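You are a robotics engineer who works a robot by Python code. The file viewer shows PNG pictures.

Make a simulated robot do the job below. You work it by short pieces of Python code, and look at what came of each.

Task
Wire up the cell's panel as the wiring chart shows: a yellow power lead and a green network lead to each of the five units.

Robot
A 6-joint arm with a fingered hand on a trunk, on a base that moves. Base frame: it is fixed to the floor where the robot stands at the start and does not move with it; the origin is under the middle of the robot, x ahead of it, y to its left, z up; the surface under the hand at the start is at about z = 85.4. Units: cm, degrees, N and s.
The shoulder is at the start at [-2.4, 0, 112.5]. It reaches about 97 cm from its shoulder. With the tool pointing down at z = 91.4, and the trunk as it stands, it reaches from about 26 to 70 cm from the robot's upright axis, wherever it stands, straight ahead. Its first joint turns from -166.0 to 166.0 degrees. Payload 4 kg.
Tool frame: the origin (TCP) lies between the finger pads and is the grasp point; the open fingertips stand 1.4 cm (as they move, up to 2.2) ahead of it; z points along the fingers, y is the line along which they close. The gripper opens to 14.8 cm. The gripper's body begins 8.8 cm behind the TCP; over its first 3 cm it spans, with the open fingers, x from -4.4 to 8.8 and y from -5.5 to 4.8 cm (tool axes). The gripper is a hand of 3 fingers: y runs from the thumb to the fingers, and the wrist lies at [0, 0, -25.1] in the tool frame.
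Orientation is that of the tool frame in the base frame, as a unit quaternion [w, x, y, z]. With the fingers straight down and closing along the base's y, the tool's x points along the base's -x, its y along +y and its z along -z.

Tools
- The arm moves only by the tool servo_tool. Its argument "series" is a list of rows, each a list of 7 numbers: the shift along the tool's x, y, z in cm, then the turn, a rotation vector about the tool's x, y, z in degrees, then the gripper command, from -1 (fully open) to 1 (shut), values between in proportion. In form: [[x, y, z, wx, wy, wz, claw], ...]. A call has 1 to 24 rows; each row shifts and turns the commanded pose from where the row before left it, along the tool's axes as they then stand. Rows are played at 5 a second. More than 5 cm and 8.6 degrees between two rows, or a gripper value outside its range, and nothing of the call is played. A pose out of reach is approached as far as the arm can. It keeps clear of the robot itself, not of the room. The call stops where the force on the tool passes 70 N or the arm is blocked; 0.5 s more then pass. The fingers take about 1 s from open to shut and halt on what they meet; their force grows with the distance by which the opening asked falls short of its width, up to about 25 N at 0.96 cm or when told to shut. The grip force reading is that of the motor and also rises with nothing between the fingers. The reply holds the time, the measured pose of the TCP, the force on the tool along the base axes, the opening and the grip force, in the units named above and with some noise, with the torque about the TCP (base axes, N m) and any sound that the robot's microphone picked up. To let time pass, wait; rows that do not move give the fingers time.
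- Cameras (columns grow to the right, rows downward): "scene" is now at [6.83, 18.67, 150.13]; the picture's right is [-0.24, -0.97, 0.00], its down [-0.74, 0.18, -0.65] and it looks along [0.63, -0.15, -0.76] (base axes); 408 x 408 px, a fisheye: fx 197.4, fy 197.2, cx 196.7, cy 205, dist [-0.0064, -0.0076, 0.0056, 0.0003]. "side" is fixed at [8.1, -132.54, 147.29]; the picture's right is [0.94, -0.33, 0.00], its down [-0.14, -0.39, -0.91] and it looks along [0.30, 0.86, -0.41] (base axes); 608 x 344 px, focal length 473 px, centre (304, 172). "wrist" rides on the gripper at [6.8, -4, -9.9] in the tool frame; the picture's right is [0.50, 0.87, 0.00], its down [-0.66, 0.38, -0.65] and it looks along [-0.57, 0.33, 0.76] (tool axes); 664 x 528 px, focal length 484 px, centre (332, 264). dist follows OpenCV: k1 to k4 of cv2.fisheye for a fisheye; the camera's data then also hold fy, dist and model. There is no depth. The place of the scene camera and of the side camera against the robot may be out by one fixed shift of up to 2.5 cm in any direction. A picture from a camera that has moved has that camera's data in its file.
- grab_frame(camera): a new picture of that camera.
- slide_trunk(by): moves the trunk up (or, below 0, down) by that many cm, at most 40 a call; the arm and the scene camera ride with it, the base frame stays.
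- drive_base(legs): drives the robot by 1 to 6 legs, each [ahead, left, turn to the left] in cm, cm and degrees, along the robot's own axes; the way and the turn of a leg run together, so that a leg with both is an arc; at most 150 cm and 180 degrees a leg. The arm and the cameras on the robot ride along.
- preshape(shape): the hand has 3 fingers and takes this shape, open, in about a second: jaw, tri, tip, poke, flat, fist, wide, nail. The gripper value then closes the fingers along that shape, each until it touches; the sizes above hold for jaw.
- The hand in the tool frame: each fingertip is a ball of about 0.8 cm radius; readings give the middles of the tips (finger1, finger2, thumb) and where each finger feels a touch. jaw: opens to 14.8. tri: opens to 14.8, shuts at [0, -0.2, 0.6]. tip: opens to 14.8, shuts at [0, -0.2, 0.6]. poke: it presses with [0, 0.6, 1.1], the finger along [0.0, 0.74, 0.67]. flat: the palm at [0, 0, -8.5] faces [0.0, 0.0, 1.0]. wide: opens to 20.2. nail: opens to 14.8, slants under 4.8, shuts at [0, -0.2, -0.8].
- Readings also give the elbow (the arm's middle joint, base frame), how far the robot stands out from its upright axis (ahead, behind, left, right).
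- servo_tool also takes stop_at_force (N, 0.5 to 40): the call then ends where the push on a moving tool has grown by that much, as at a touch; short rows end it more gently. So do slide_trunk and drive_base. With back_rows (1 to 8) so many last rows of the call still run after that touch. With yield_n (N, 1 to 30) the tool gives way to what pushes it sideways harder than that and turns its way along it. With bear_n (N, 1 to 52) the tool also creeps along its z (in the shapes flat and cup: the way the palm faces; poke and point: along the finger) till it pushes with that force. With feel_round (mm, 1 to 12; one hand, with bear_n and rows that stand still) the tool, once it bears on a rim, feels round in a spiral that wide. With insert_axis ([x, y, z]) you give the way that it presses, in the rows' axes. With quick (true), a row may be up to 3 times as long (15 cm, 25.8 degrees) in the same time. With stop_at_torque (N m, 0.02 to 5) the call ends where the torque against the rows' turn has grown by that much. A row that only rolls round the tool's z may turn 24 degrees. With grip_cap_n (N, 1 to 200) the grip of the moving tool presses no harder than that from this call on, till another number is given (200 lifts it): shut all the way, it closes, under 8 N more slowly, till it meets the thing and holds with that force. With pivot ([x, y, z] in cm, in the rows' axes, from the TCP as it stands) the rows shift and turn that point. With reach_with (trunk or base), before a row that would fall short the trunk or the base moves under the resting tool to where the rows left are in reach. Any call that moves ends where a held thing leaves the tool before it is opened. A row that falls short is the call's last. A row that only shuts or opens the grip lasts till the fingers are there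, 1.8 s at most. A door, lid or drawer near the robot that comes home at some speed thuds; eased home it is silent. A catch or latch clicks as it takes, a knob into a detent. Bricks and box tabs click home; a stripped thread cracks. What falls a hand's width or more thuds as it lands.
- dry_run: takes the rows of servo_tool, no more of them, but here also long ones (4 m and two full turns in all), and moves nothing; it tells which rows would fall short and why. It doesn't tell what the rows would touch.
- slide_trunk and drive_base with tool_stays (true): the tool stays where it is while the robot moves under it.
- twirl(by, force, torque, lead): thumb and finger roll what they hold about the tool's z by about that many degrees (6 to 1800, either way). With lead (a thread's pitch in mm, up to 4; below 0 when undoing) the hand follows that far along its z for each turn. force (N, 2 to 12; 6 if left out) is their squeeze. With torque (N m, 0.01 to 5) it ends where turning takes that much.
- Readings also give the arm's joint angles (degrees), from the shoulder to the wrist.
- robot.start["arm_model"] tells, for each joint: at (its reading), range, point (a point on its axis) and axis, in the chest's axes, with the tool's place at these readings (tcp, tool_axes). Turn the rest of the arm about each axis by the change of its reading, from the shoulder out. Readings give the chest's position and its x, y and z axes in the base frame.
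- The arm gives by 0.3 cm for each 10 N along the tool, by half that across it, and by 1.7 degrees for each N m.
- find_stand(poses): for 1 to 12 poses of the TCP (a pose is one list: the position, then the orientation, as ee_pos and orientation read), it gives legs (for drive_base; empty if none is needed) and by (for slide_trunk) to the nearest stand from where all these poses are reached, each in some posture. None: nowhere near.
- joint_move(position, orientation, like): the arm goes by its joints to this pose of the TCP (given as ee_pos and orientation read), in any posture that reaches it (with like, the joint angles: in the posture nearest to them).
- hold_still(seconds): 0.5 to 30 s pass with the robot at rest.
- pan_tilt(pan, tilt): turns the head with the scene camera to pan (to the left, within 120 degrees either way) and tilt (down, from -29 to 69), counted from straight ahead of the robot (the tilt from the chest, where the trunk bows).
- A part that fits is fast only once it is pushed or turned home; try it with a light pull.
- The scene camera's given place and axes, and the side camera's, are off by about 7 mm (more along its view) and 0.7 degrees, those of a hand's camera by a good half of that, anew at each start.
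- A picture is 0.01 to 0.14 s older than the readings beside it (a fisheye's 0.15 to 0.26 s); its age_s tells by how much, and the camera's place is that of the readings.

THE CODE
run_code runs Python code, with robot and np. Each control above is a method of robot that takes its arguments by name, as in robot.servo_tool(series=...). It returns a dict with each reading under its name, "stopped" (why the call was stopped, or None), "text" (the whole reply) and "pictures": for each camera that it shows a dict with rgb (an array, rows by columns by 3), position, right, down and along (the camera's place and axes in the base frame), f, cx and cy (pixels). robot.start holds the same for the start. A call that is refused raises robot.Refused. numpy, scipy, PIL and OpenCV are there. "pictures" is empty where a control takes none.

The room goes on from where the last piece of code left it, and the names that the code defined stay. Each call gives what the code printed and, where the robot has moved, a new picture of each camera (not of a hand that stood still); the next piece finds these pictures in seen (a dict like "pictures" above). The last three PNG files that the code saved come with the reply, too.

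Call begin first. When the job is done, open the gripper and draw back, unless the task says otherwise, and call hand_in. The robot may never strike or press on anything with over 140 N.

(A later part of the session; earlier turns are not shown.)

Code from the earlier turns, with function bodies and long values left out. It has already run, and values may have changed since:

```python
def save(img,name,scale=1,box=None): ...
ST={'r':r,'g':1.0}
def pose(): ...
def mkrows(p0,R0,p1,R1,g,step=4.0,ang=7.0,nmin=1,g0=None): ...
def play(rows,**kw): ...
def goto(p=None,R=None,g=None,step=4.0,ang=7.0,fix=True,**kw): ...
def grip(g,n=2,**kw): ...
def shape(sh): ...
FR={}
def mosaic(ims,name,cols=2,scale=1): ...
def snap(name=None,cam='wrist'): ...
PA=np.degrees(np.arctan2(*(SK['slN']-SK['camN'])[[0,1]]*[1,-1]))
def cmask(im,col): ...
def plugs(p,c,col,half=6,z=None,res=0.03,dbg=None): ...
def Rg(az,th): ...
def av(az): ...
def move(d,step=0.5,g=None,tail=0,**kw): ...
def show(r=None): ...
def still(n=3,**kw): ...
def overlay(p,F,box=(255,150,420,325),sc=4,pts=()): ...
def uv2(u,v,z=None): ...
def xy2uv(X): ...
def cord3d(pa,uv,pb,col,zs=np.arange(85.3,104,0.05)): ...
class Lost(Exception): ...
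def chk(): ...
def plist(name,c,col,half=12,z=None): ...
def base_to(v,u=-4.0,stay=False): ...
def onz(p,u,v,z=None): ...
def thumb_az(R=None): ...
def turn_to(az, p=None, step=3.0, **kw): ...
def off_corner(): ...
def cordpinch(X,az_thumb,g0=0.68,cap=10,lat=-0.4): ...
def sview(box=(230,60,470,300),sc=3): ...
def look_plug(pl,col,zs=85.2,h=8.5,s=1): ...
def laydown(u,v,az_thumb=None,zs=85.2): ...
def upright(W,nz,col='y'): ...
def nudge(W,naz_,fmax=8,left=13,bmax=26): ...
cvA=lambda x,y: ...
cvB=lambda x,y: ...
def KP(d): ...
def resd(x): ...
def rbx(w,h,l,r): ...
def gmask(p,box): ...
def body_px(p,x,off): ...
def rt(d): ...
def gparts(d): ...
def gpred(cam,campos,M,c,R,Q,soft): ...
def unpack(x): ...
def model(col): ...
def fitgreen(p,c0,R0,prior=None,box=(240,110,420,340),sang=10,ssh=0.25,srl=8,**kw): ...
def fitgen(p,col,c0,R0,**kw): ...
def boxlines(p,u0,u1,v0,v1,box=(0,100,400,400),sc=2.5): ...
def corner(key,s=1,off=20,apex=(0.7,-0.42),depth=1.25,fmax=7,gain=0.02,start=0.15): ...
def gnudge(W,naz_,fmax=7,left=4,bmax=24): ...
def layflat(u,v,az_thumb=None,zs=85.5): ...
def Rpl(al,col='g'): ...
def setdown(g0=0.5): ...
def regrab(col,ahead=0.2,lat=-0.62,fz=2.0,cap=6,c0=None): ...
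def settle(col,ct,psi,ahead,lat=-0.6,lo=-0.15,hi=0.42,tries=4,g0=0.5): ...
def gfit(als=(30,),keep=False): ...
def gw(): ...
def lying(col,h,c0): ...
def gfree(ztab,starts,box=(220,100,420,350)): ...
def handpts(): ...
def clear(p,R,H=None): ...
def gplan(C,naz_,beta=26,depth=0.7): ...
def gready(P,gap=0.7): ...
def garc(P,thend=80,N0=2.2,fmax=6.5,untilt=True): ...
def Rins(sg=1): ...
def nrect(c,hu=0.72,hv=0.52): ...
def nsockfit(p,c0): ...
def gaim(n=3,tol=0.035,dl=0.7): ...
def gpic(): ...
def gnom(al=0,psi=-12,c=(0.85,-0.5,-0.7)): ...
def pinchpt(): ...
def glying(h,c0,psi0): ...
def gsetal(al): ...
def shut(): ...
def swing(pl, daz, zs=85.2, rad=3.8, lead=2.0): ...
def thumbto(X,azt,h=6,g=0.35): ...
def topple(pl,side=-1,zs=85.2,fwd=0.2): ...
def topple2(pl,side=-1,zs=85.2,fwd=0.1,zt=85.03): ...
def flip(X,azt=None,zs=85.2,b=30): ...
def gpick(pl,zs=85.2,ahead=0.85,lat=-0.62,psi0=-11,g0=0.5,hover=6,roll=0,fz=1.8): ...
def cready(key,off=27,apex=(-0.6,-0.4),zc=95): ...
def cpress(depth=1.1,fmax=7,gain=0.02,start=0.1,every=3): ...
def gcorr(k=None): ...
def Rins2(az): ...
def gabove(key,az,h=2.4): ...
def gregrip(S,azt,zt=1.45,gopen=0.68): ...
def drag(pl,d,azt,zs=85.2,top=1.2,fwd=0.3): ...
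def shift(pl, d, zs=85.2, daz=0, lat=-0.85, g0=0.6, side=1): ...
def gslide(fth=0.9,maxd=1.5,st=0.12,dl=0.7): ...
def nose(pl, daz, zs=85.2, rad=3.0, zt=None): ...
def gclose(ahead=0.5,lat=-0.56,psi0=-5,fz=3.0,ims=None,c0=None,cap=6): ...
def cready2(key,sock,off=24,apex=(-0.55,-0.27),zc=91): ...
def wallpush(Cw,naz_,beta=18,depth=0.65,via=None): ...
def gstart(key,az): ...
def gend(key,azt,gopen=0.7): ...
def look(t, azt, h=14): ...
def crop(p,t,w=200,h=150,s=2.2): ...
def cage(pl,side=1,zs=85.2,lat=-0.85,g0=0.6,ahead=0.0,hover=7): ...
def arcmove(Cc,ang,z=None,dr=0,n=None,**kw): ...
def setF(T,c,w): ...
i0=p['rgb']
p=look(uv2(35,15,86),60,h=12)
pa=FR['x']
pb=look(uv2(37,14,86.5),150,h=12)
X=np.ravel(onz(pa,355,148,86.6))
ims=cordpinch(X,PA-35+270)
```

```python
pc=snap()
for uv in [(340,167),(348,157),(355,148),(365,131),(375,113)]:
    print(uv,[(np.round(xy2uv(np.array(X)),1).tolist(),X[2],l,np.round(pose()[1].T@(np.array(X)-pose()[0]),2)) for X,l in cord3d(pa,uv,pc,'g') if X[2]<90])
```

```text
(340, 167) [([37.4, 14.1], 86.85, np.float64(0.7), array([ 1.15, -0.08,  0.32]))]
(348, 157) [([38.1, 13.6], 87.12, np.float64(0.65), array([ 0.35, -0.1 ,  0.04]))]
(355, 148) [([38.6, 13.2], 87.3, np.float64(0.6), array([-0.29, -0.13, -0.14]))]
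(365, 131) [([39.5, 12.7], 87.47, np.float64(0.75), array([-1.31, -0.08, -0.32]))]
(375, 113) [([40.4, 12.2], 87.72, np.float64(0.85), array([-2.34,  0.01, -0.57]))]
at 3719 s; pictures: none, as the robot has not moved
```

```python
move([0,0,0.55],0.3,tail=2); grip(1.0,5,grip_cap_n=8); show(); i0=snap()['rgb']; move([0,0,8],0.7,tail=5,stop_at_force=3); show(); p=snap('d1'); mosaic([i0,p['rgb'],sview((190,100,290,190),6)],'a.png',3)
```

```text
3721.9 ee [36.31, 18.5, 87.73] F [-0.01, 0.05, 0.08] w 0.0 gf 7.8 tips [[0.68, 0.49, 0.84], [-0.47, 0.39, 0.7], [-0.02, -0.91, 0.71]] touch None
3726.3 ee [36.39, 18.45, 95.68] F [0.03, 0.07, -0.11] w 0.0 gf 8.0 tips [[0.68, 0.49, 0.84], [-0.47, 0.39, 0.7], [0.05, -0.81, 0.67]] touch None
at 3726 s; pictures: scene, wrist, side, a.png
```

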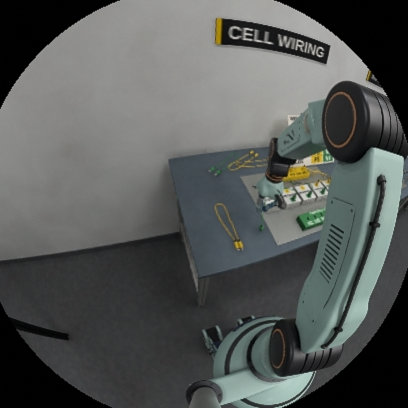

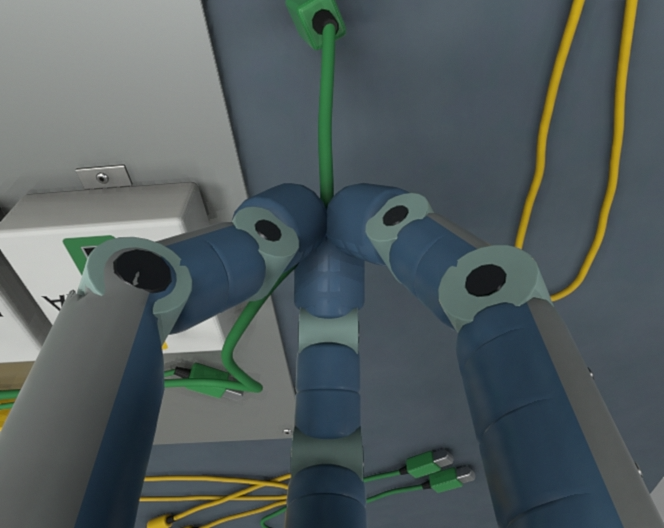

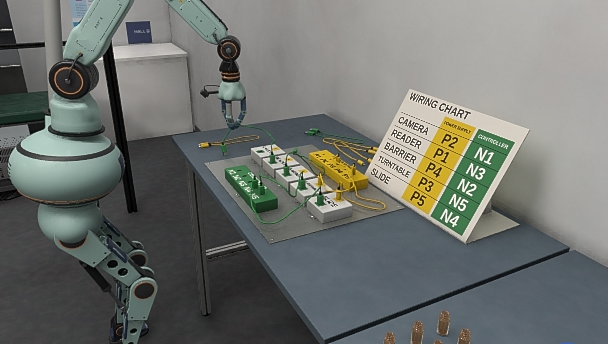

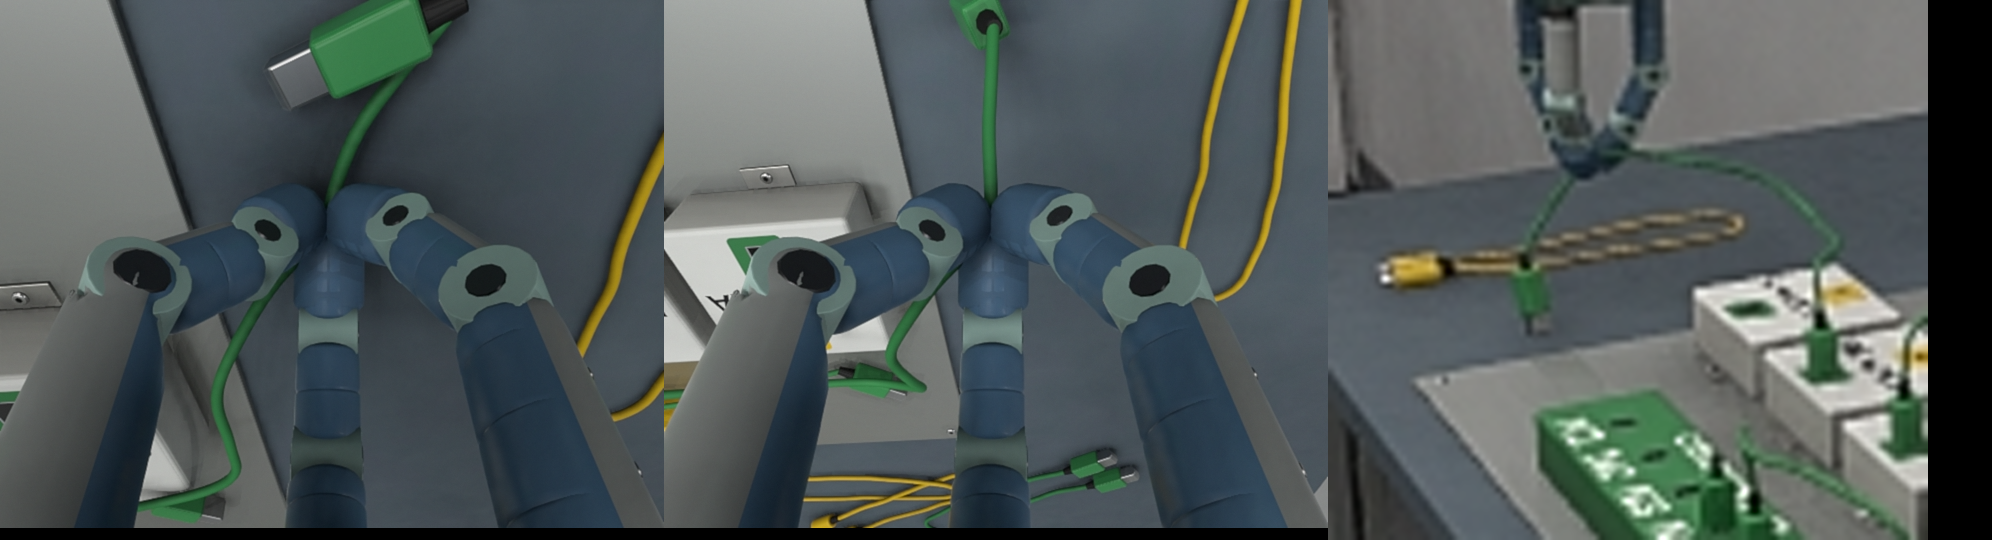

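```python
move([0,0,1.2],0.5); goto(uv2(33.8,13.2,96.9),Rg(thumb_az()-25,0),step=0.6,ang=3); still(5); move([0,0,-1.7],0.35,tail=2); ims=[snap()['rgb']]
def laydown(azd,L=4.3,dz=4.8,n=12):
    p0,R0=pose(); d=av(azd); rows=[]; pp=p0
    for a in np.linspace(0,90,n+1)[1:]:
        p=p0+d*L*np.sin(np.radians(a))-[0,0,L*(1-np.cos(np.radians(a)))+(dz-L)*a/90]; rows+=mkrows(pp,R0,p,R0,1.0,step=1); pp=p
    play(rows+[[0,0,0,0,0,0,1.0]]*2,stop_at_force=3)
laydown(PA-18); show(); move(av(PA-30)*1.2+[0,0,-2.0],0.4,tail=2,stop_at_force=2); ims.append(snap()['rgb']); grip(0.8,2); grip(0.6,3); move([0,0,8],0.8,tail=2,stop_at_force=3); grip(0.0,4)
p=look(uv2(33,14,86),250,h=11); ims.append(p['rgb']); G3=plist('x',uv2(33,15),'g',half=7); mosaic(ims,'a.png',3)
```

```text
3735.6 ee [36.0, 16.78, 90.51] F [-0.26, -0.1, 0.15] w 0.0 gf 7.6 tips [[0.68, 0.49, 0.84], [-0.47, 0.39, 0.7], [0.05, -0.81, 0.67]] touch None
  plug [32.46 13.02] az 144.2 2.71 1.98
at 3747 s; pictures: scene, wrist, side, a.png
```

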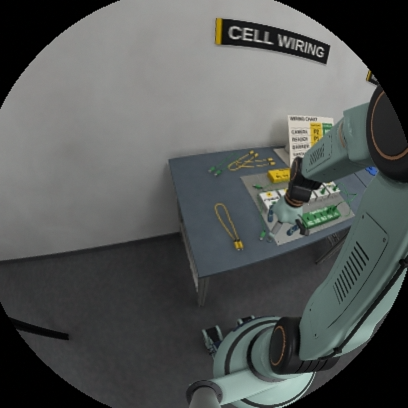

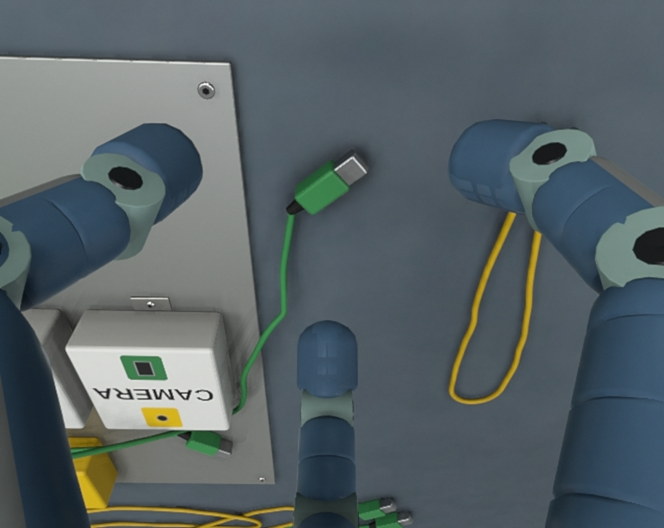

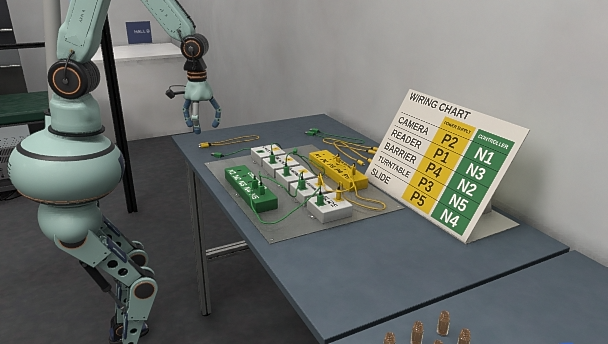

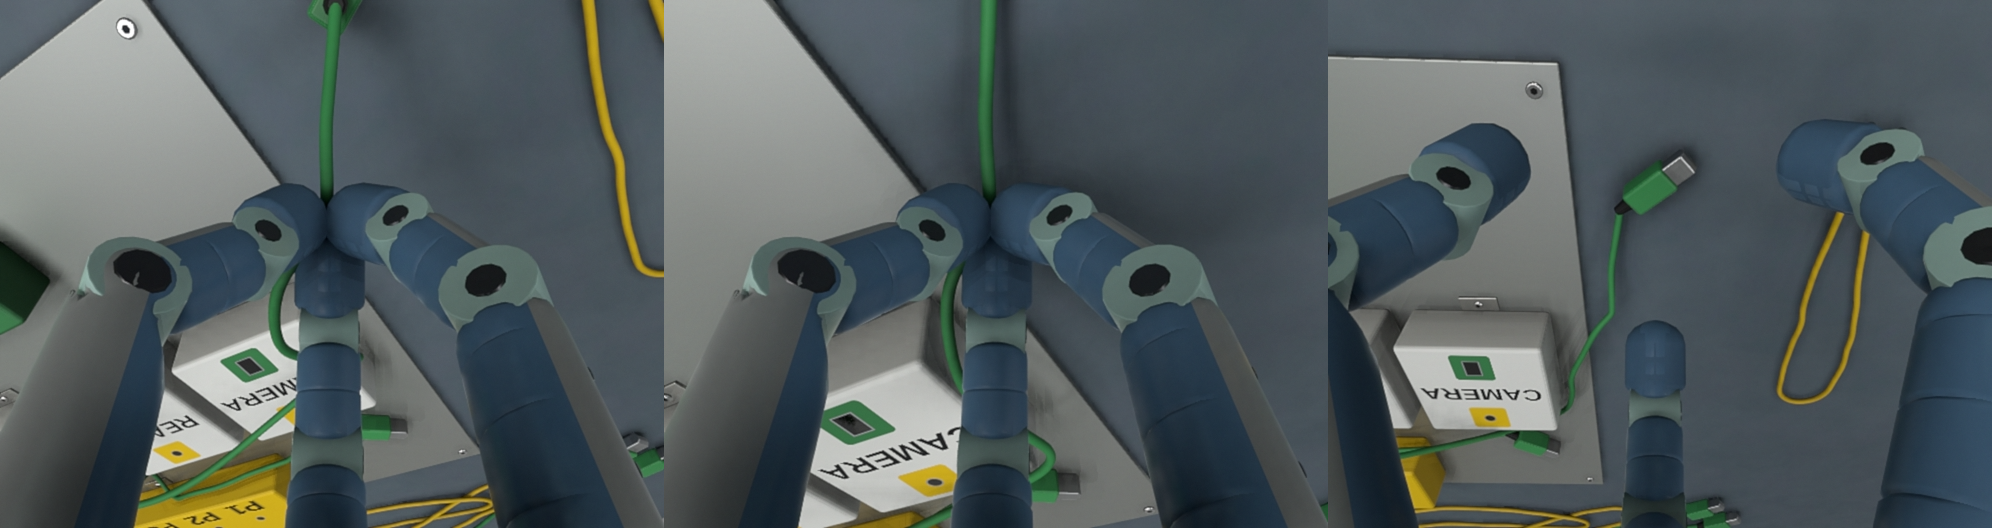

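```python
shape('nail'); im=nose(G3[0],60); J=G3[0]['c']-1.9*av(G3[0]['az']); pl=dict(c=J+1.9*av(G3[0]['az']+60),az=G3[0]['az']+60)
try: q=look_plug(pl,'g',85.2)
finally: mosaic([im,FR['lk']['rgb']],'a.png',2)
```

```text
touch True 85.01
plug [32.36 10.93] az -172.2 2.72 1.86 moved [ 0.37 -0.19]
Traceback (most recent call last):
  File "code311", line 2, in <module>
    try: q=look_plug(pl,'g',85.2)
           ~~~~~~~~~^^^^^^^^^^^^^
  File "code140", line 11, in look_plug
    if abs((q['az']-pl['az']+180)%360-180)>12: raise Lost('heading differs')
                                               ^^^^^^^^^^^^^^^^^^^^^^^^^^^^^
Lost: heading differs
at 3782 s; pictures: scene, wrist, side, a.png
```

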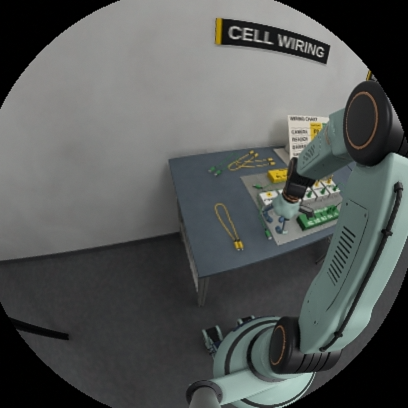

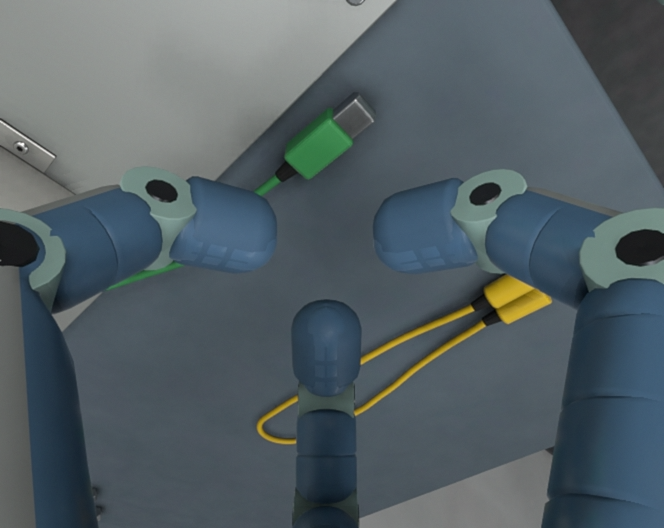

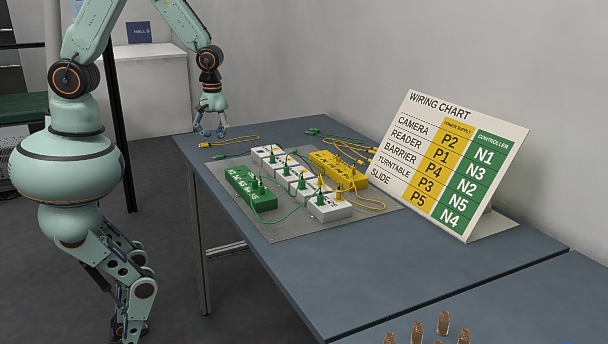

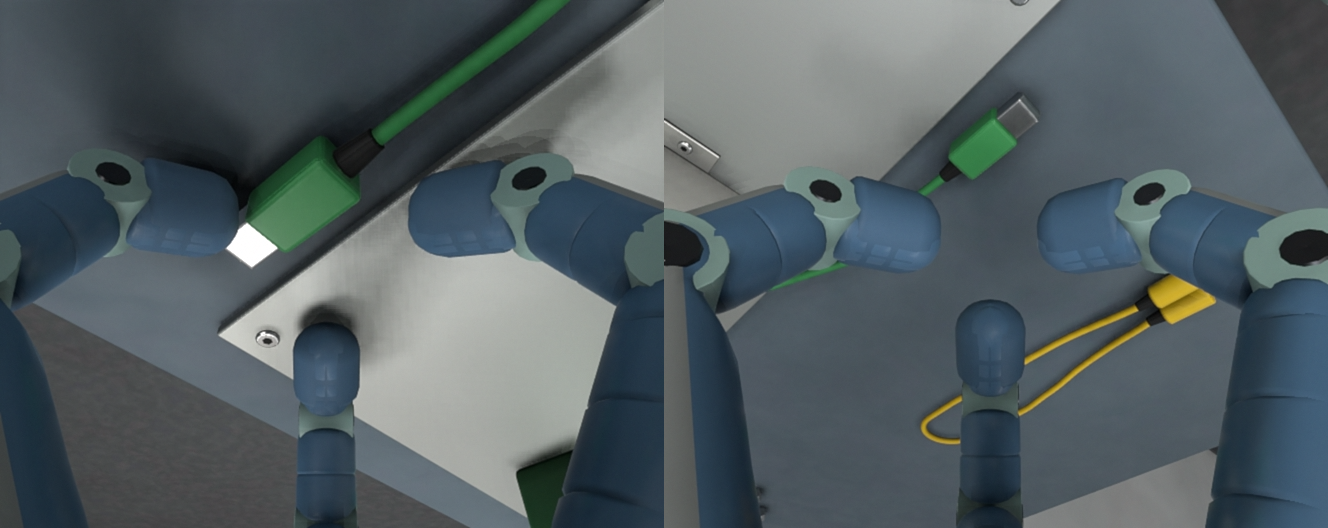

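```python
q=plugs(FR['lk'],uv2(32.36,10.93),'g',half=4,z=85.78)[0]; print(q); 
if abs((q['az']-188+180)%360-180)>90: q['az']+=180
d=av(PA+90)*2.3; ims=shift(q,d,lat=-0.9,daz=8); pl=dict(c=q['c']+d,az=q['az']+8)
try: q=look_plug(pl,'g',85.2)
finally: mosaic(ims+[FR['lk']['rgb']],'a.png',4,0.72)
```

```text
{'c': array([30.62, 15.14, 85.78]), 'az': -173.03267936483547, 'L': 2.72, 'W': 1.86}
3787.5 ee [30.63, 16.11, 93.53] F [-0.01, -0.22, 0.04] w 2.86 gf 0.1 tips [[1.91, 1.06, 0.57], [-1.86, 1.18, 0.62], [0.06, -2.25, 0.66]] touch None
touch True -0.07000000000000739 [None, None, [-0.04, -2.7, 1.1]]
plug [32.75 13.17] az 179.4 2.7 1.88 moved [ 0.39 -0.01]
Traceback (most recent call last):
  File "code312", line 4, in <module>
    try: q=look_plug(pl,'g',85.2)
           ~~~~~~~~~^^^^^^^^^^^^^
  File "code140", line 11, in look_plug
    if abs((q['az']-pl['az']+180)%360-180)>12: raise Lost('heading differs')
                                               ^^^^^^^^^^^^^^^^^^^^^^^^^^^^^
Lost: heading differs
at 3811 s; pictures: scene, wrist, side, a.png
```

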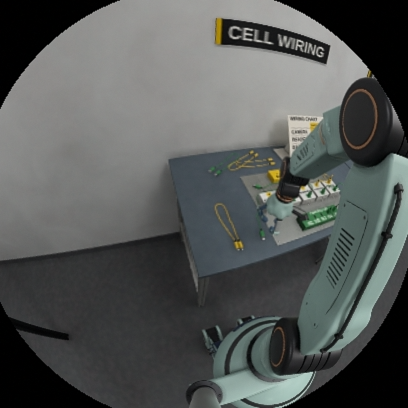

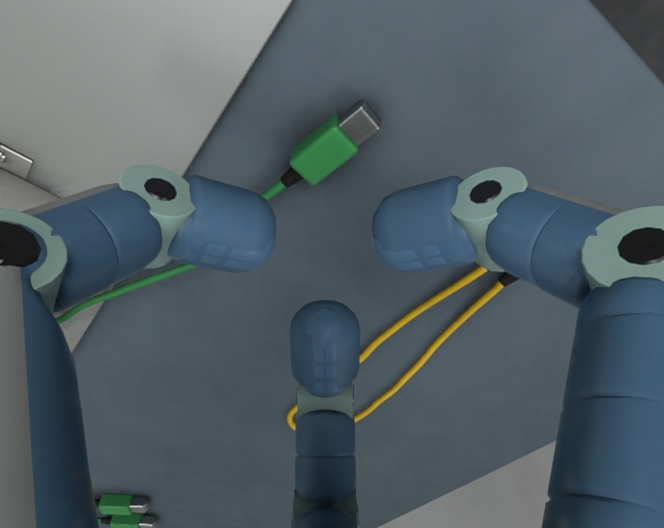

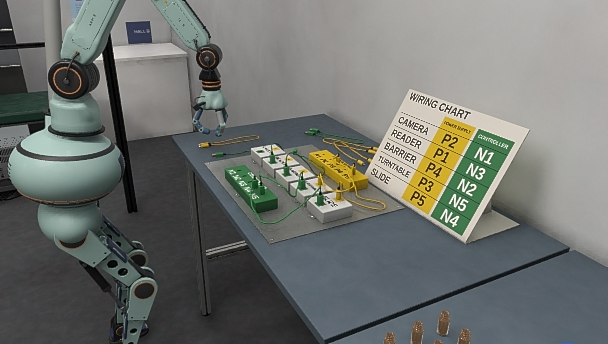

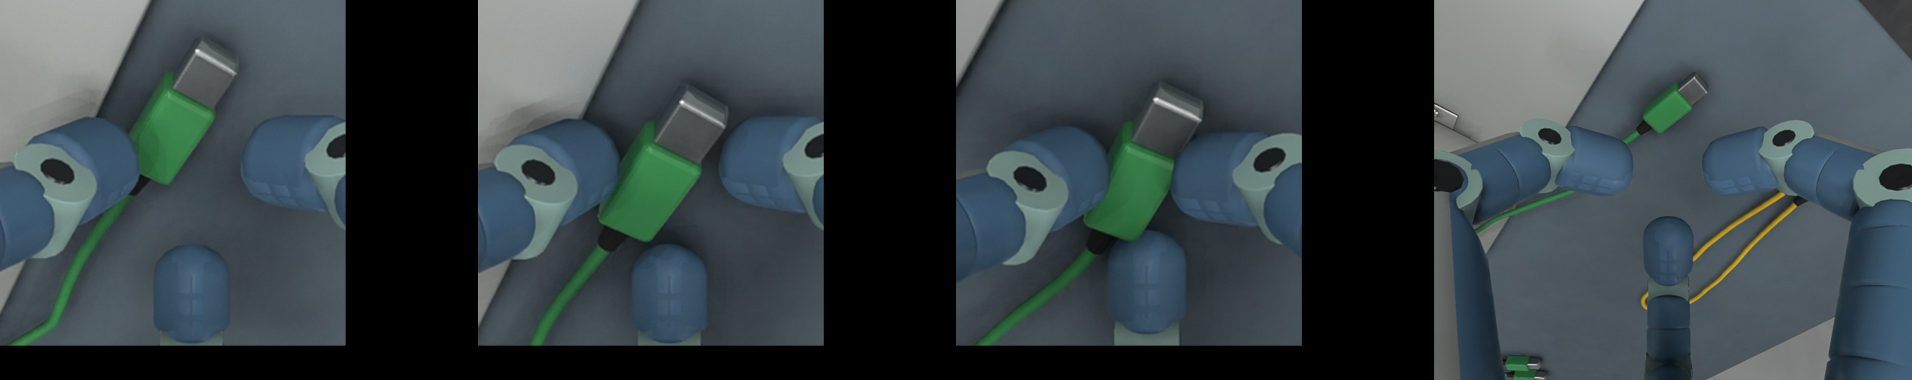

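```python
q=look_plug(dict(c=uv2(32.75,13.17,85.78),az=179.4),'g',85.2); gpick(q,ahead=0.42,lat=-0.56,psi0=-5,g0=0.54,fz=3.0)
move([0,0,6.5],1.0); chk(); goto(uv2(31,2,92.5),step=1.5); chk(); mosaic([snap()['rgb'],sview((190,100,320,200),5)],'a.png',2); show()
```

```text
plug [33.05 13.2 ] az 178.3 2.73 1.78 moved [0.29 0.07]
touch at 85.05 [[1.87, 1.06, -0.18], [-1.64, 1.16, -0.13], None]
lying c [ 0.67 -0.4  -0.36] psi -2.7 k 1.032 rms 0.12 roll 0
lying c [ 0.4  -0.55 -0.36] psi -2.7 k 1.034 rms 0.13 roll 0
3830.6 ee [31.23, 18.17, 84.84] F [0.34, 0.15, 2.59] w 1.76 gf 6.0 tips [[1.21, 0.8, -0.96], [-1.18, 0.66, -0.96], [-0.06, -1.77, -0.92]] touch [[1.04, 0.21, -0.43], [-0.92, 0.33, -0.9], [0.26, -1.28, -0.6]]
3832.1 ee [31.31, 18.06, 85.65] F [0.3, 0.06, -0.41] w 1.65 gf 4.8 tips [[1.12, 0.87, -0.87], [-1.06, 0.84, -1.01], [0.02, -1.68, -0.8]] touch [[0.9, 0.22, -0.41], [-0.86, 0.31, -0.83], [0.12, -1.19, -0.76]]
alpha 4 psi -9 yaw -8.4 rms 0.09 T [ 3.17 -0.91 -0.67] c [ 0.76 -0.54 -0.85] w [0.15 0.99 0.05]
3836.3 ee [30.46, 6.02, 92.53] F [-0.3, -0.4, 0.0] w 1.65 gf 5.0 tips [[1.09, 0.82, -0.86], [-1.06, 0.84, -1.01], [0.02, -1.68, -0.8]] touch [[0.91, 0.21, -0.63], [-0.84, 0.34, -0.84], [0.15, -1.17, -0.76]]
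at 3836 s; pictures: scene, wrist, side, pick.png, a.png
```

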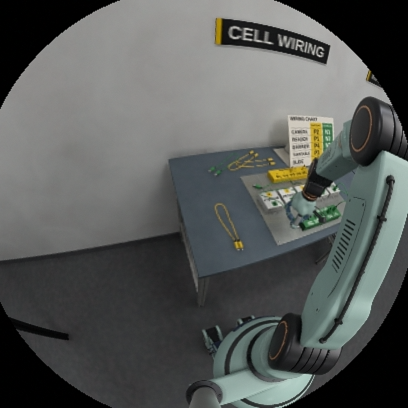

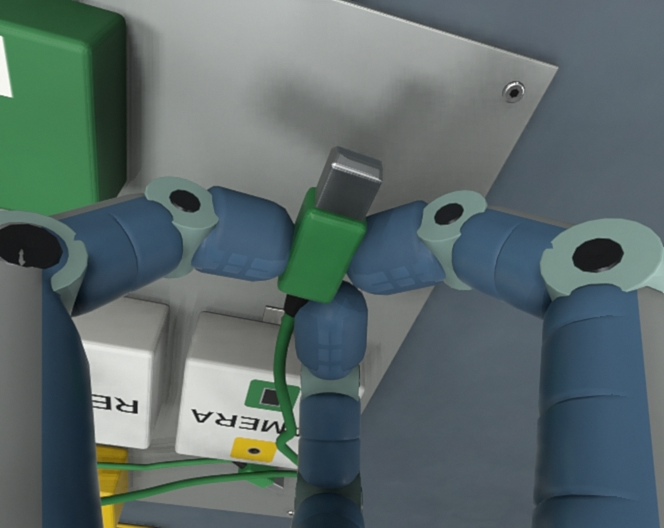

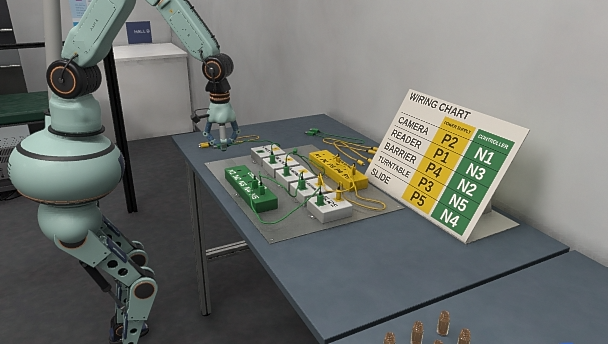

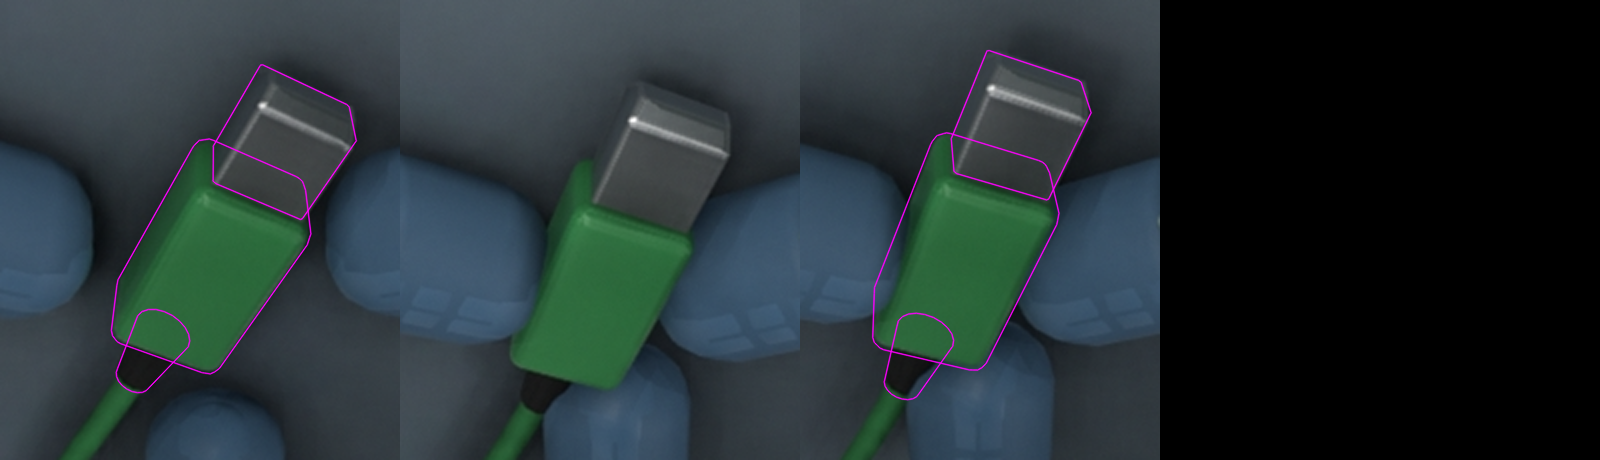

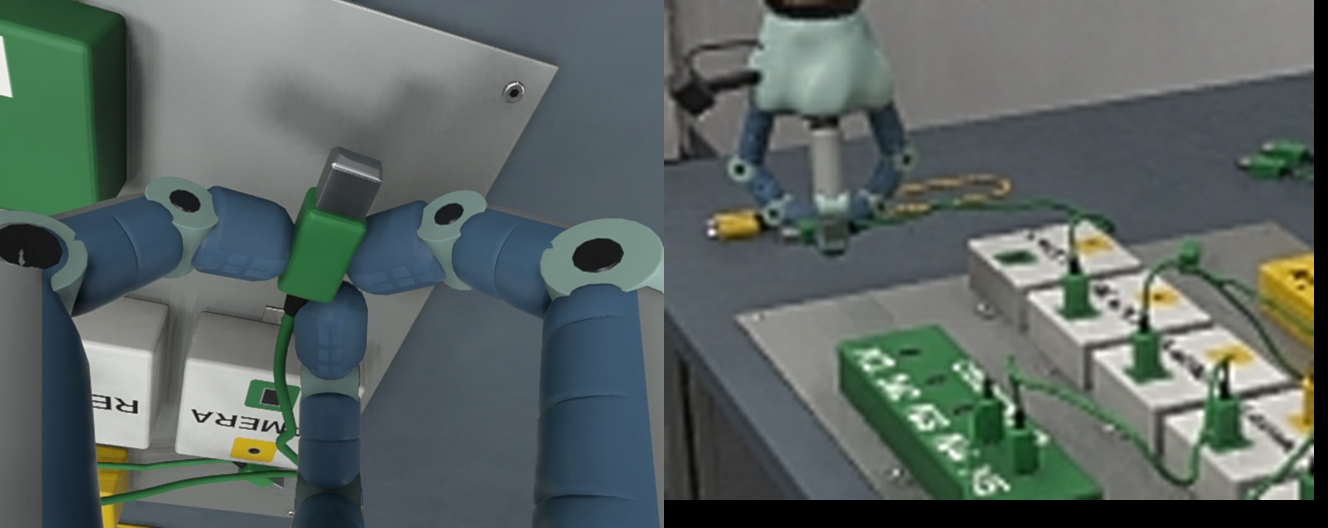

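```python
im=cready2('L','camN',apex=(-0.55,-0.2),off=27,zc=92); mosaic([im,snap()['rgb'],sview((200,100,320,200),5)],'a.png',3); show()
```

```text
3841.9 ee [40.11, 12.65, 89.54] F [0.0, 0.3, -0.4] w 1.65 gf 4.5 tips [[1.09, 0.82, -0.86], [-1.06, 0.84, -1.01], [-0.05, -1.83, -0.76]] touch [[0.89, 0.25, -0.72], [-0.92, 0.26, -0.93], [0.07, -1.26, -0.8]]
at 3842 s; pictures: scene, wrist, side, a.png
```

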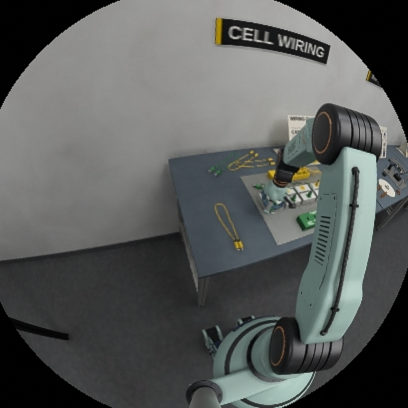

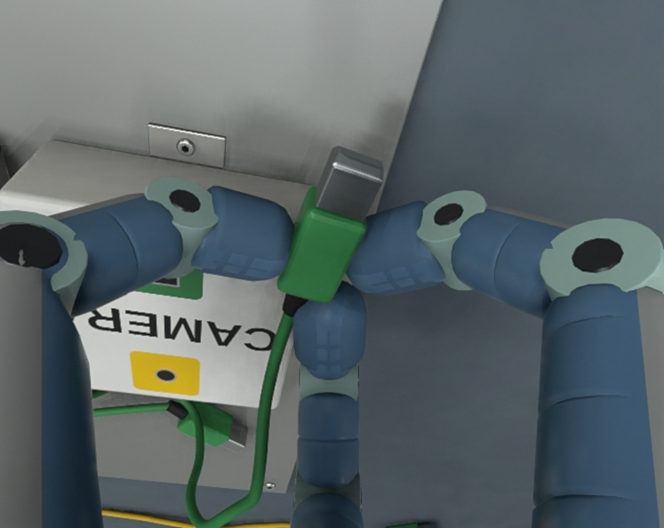

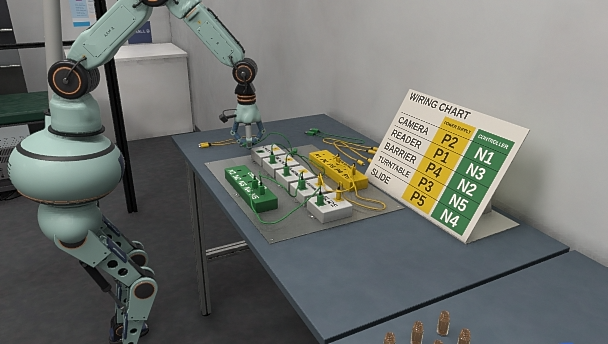

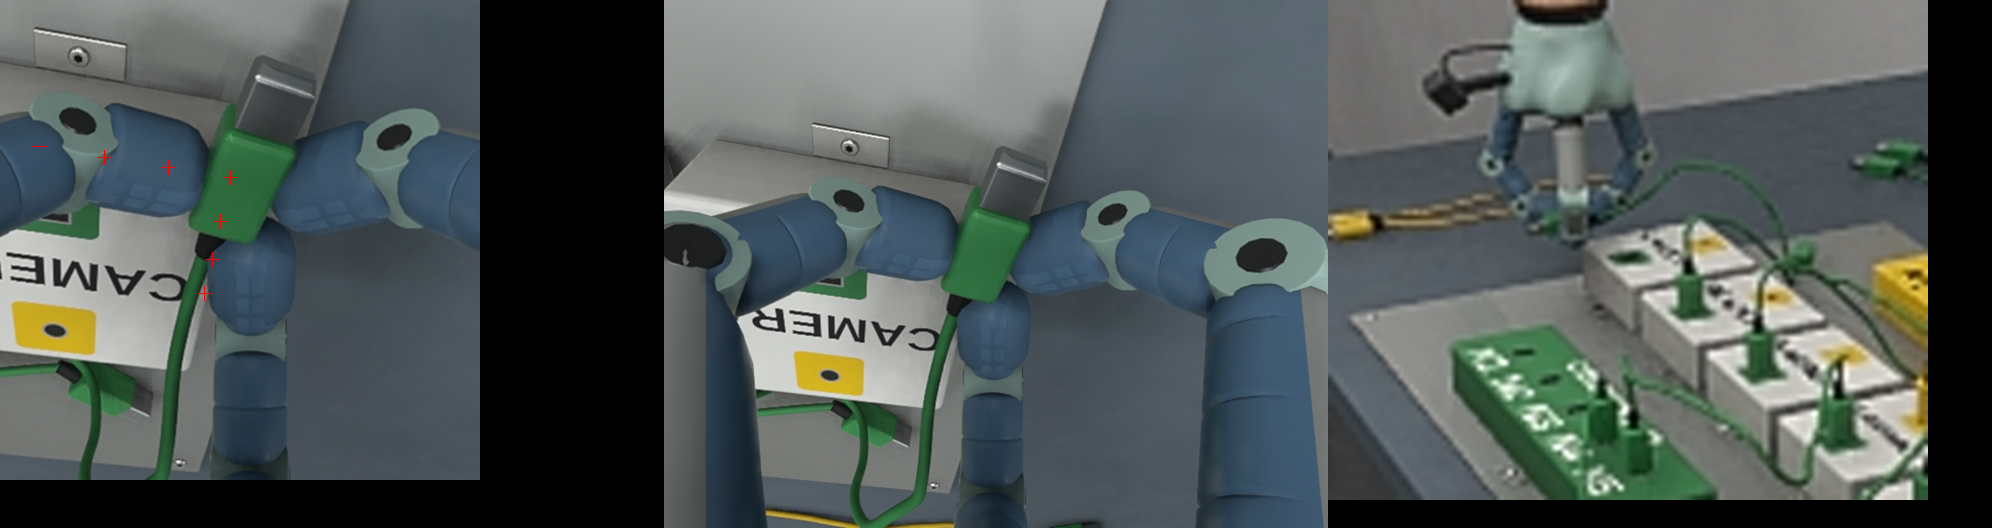

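```python
ims=cpress(0.95,gain=0.01,fmax=8); mosaic(ims,'a.png',5); off_corner(); goto(uv2(34,3,92.6),step=1); ims.append(gfit((30,))); mosaic(ims,'a.png',5); show()
```

```text
-0.07:[ 0.5  0.1 -0.2] -0.13:[ 0.1 -0.5 -0.5] -0.18:[ 0.5  0.1 -2.2] -0.18:[ 0.4 -0.2 -3.7] -0.29:[ 1.   0.1 -5.2] -0.41:[ 0.3  0.4 -6.6] -0.52:[-0.1  0.6 -8.4]
[-0.46 -0.21 -0.52]
3849.6 ee [40.26, 12.69, 88.24] F [0.17, 0.61, 8.41] w 1.6 gf 5.4 tips [[1.09, 0.82, -0.86], [-0.91, 0.75, -1.22], [-0.05, -1.83, -0.76]] touch [[0.88, 0.17, -0.42], [-0.79, 0.25, -0.76], [0.08, -1.19, -0.76]]
alpha 31 psi -9 yaw -4.2 rms 0.25 T [ 2.57 -0.7   0.82] c [ 0.51 -0.38 -0.45] w [0.07 0.99 0.13]
3854.3 ee [33.3, 7.43, 92.61] F [0.0, -0.6, -0.8] w 1.52 gf 4.9 tips [[1.01, 0.76, -0.83], [-0.98, 0.87, -1.02], [-0.05, -1.83, -0.76]] touch [[0.9, 0.26, -0.72], [-0.79, 0.26, -1.01], [0.11, -1.21, -0.75]]
at 3854 s; pictures: scene, wrist, side, a.png
```

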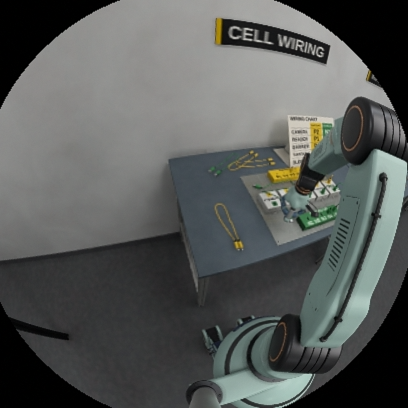

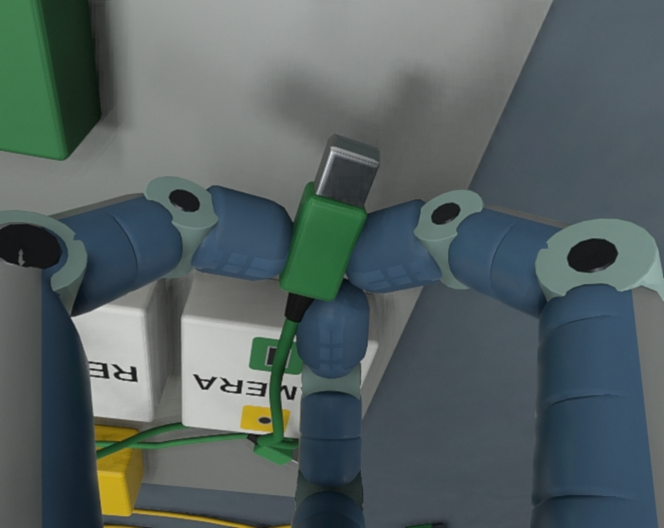

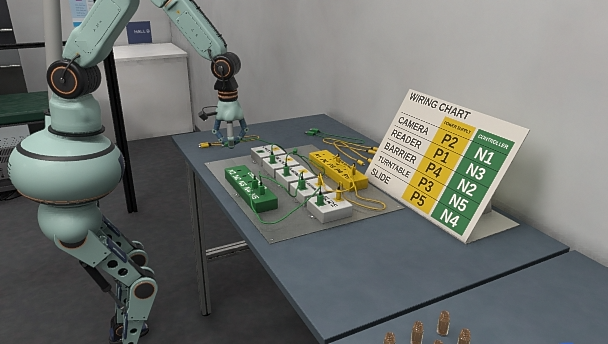

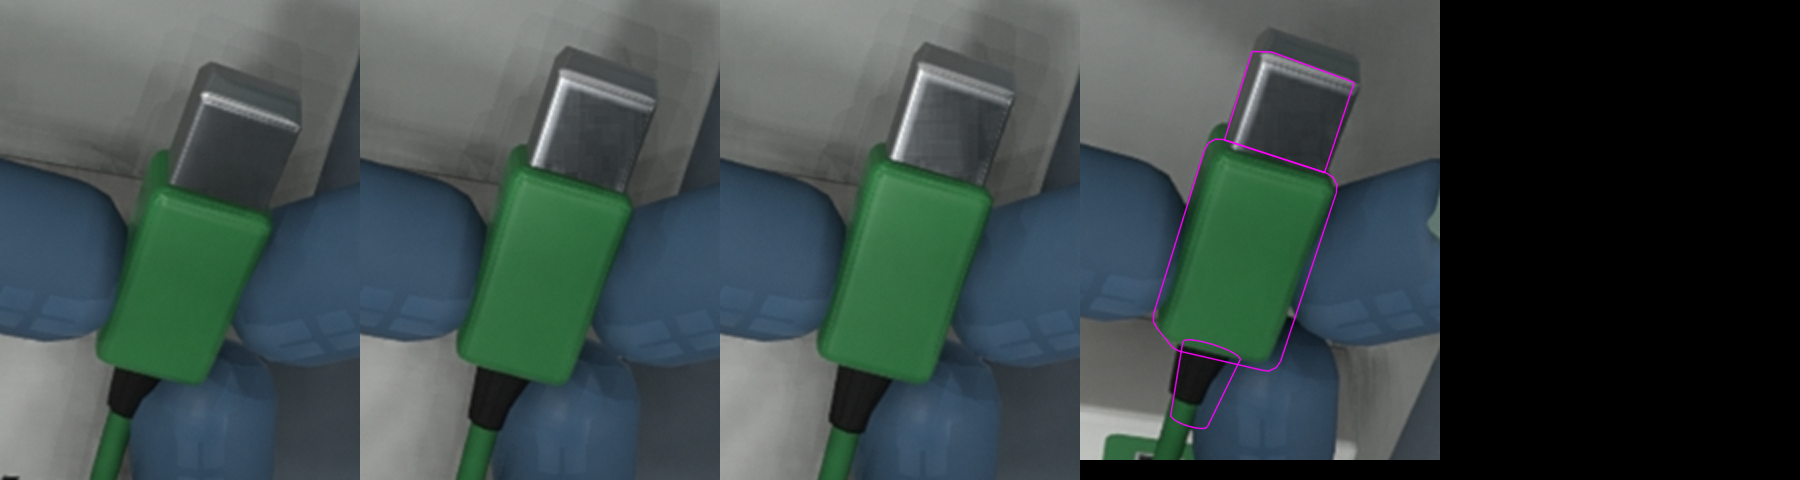

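```python
i0=gfit((8,16,24)); im=cready2('L','camN',apex=(-0.68,-0.22),off=27,zc=92); ims=[i0]+cpress(0.92,gain=0.01,fmax=10); mosaic(ims,'a.png',5); off_corner(); goto(uv2(34,3,92.6),step=1); ims.append(gfit((20,30))); mosaic(ims,'a.png',5); show()
```

```text
alpha 17 psi -10 yaw -10.4 rms 0.12 T [ 2.99 -0.91  0.13] c [ 0.7  -0.49 -0.59] w [ 0.18  0.98 -0.01]
-0.01:[ 0.4 -0.3  0. ] -0.19:[-0.   0.6  0.4] -0.32:[ 0.2 -0.2  0.2] -0.37:[ 0.1  0.2 -1.7] -0.42:[ 0.3 -0.1 -2.6] -0.53:[ 0.3 -0.2 -3.8] -0.86:[ 0.2  0.7 -3.2] -0.89:[ 0.7  1.1 -2.4] -1.06:[ 1.1  0.4 -3.5]
[-0.64 -0.21 -1.06]
3869.4 ee [40.08, 12.72, 87.7] F [-1.0, 0.57, 3.54] w 1.46 gf 5.1 tips [[1.01, 0.76, -0.83], [-0.77, 0.68, -1.11], [-0.04, -1.65, -0.73]] touch [[0.9, 0.15, -0.73], [-0.57, 0.43, -0.79], [0.19, -1.13, -0.68]]
alpha 25 psi -14 yaw -15.3 rms 0.13 T [ 3.01 -1.08  0.4 ] c [ 0.88 -0.55 -0.64] w [ 0.26  0.96 -0.05]
3874.1 ee [33.08, 7.42, 92.53] F [1.1, 0.1, -0.8] w 1.41 gf 4.5 tips [[1.01, 0.76, -0.83], [-0.9, 0.7, -1.0], [-0.04, -1.65, -0.73]] touch [[0.87, 0.15, -0.65], [-0.5, 0.3, -0.97], [0.24, -1.25, -0.8]]
at 3874 s; pictures: scene, wrist, side, a.png
```

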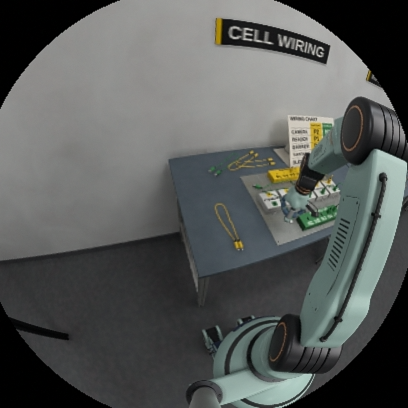

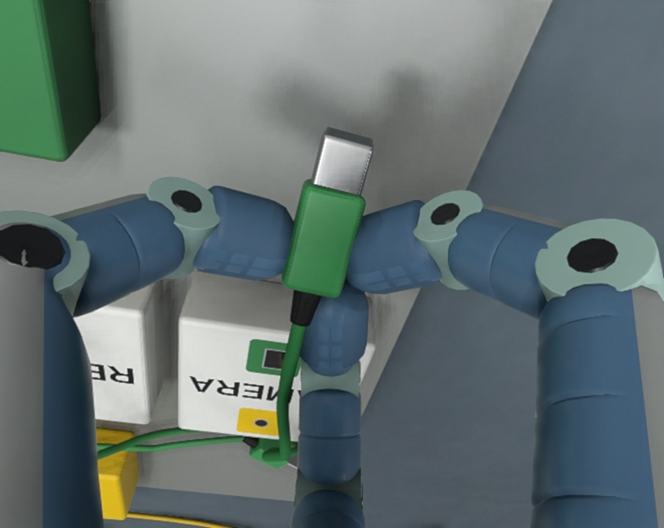

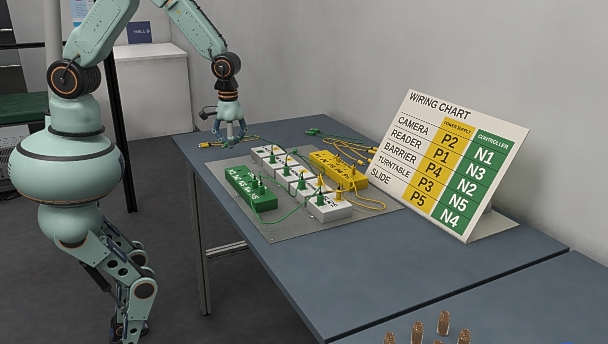

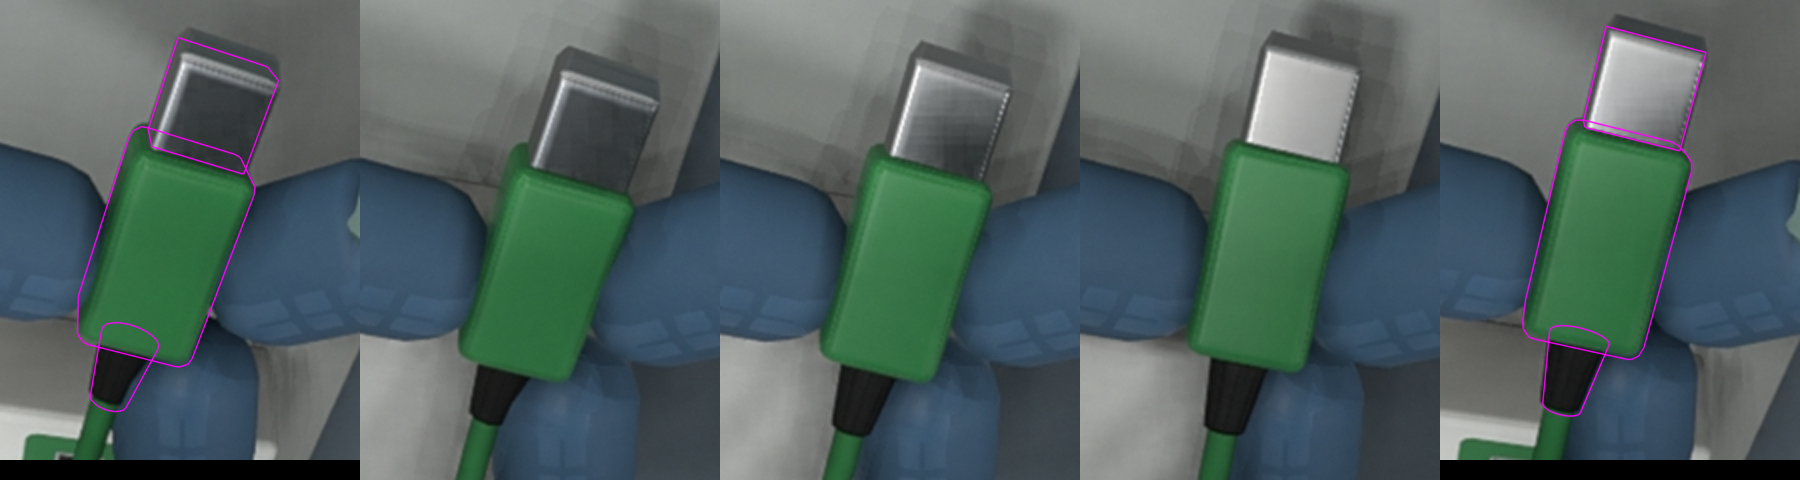

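```python
def wallpush(Cw,naz_,beta=18,depth=0.65,via=None,capend=None):
    P=gplan(Cw,naz_,beta=beta,depth=depth); print('clear',P['cl'],'th0 %.0f'%P['th0'],'thumb %.0f'%P['azt']); ST['P']=P
    if P['cl'][0]<0.3: raise Lost('clearance')
    F0=dict(ST['F']); T0=ST['T'].copy(); ims=[]; m0=cmask(snap()['rgb'],'g')[150:300,270:380]
    try:
        if via is not None: goto(via,step=1.5)
        ims.append(gready(P)); p=snap(); ims.append(overlay(p,F0,(240,120,420,350),2)); m1=cmask(p['rgb'],'g')[150:300,270:380]
        lost=(m0&~m1).sum()/m0.sum(); print('outline change %.3f'%lost)
        if lost>0.12: raise Lost('plug moved')
        ims+=garc(P,fmax=4.5)
    finally: mosaic(ims or [snap()['rgb']],'a.png',5,0.95)
goto(uv2(32,2,93.5),step=1); base_to(2,stay=True); chk(); base_to(-26,stay=True); chk(); turn_to(350,uv2(30.5,1,93),step=1.5); chk(); i0=gfit((25,),keep=True); mosaic([FR['n1']['rgb'],i0],'b.png',2)
wallpush(uv2(29.8,-5.42,88.76),PA-90,beta=20)
```

```text
base None [-4.36  1.21] 7.9 [31.64, 5.87, 93.7]
base None [ -3.81 -25.77] 7.3 [31.65, 6.03, 93.64]
alpha 25 psi -14 yaw -15.4 rms 0.15 T [ 3.01 -1.04  0.4 ] c [ 0.86 -0.52 -0.61] w [ 0.26  0.96 -0.07]
clear (np.float64(0.8590204994718558), 'ctl2') th0 37 thumb -8
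goto err 0.2129115627276195 1.7579951140190608
goto err 1.6960600989781 1.7579951140190608
goto err 1.1939786500846221 2.222213898867233
f0 [-0.19  0.51 -0.09] None
outline change 0.020
contact after 1.19 [0.  2.6 2. ]
38:2.6,0.4,2.0(0.79) 46:3.8,-0.3,2.8(0.67) 47:5.1,-0.1,3.7(0.65)
3907.8 ee [29.83, 1.39, 90.27] F [-0.95, 5.58, 3.65] w 1.42 gf 4.9 tips [[0.89, 0.82, -0.86], [-1.03, 0.69, -1.04], [-0.04, -1.65, -0.73]] touch [[0.87, 0.29, -0.68], [-0.63, 0.54, -0.93], [0.22, -1.09, -0.7]]
at 3908 s; pictures: scene, wrist, side, b.png, a.png
```

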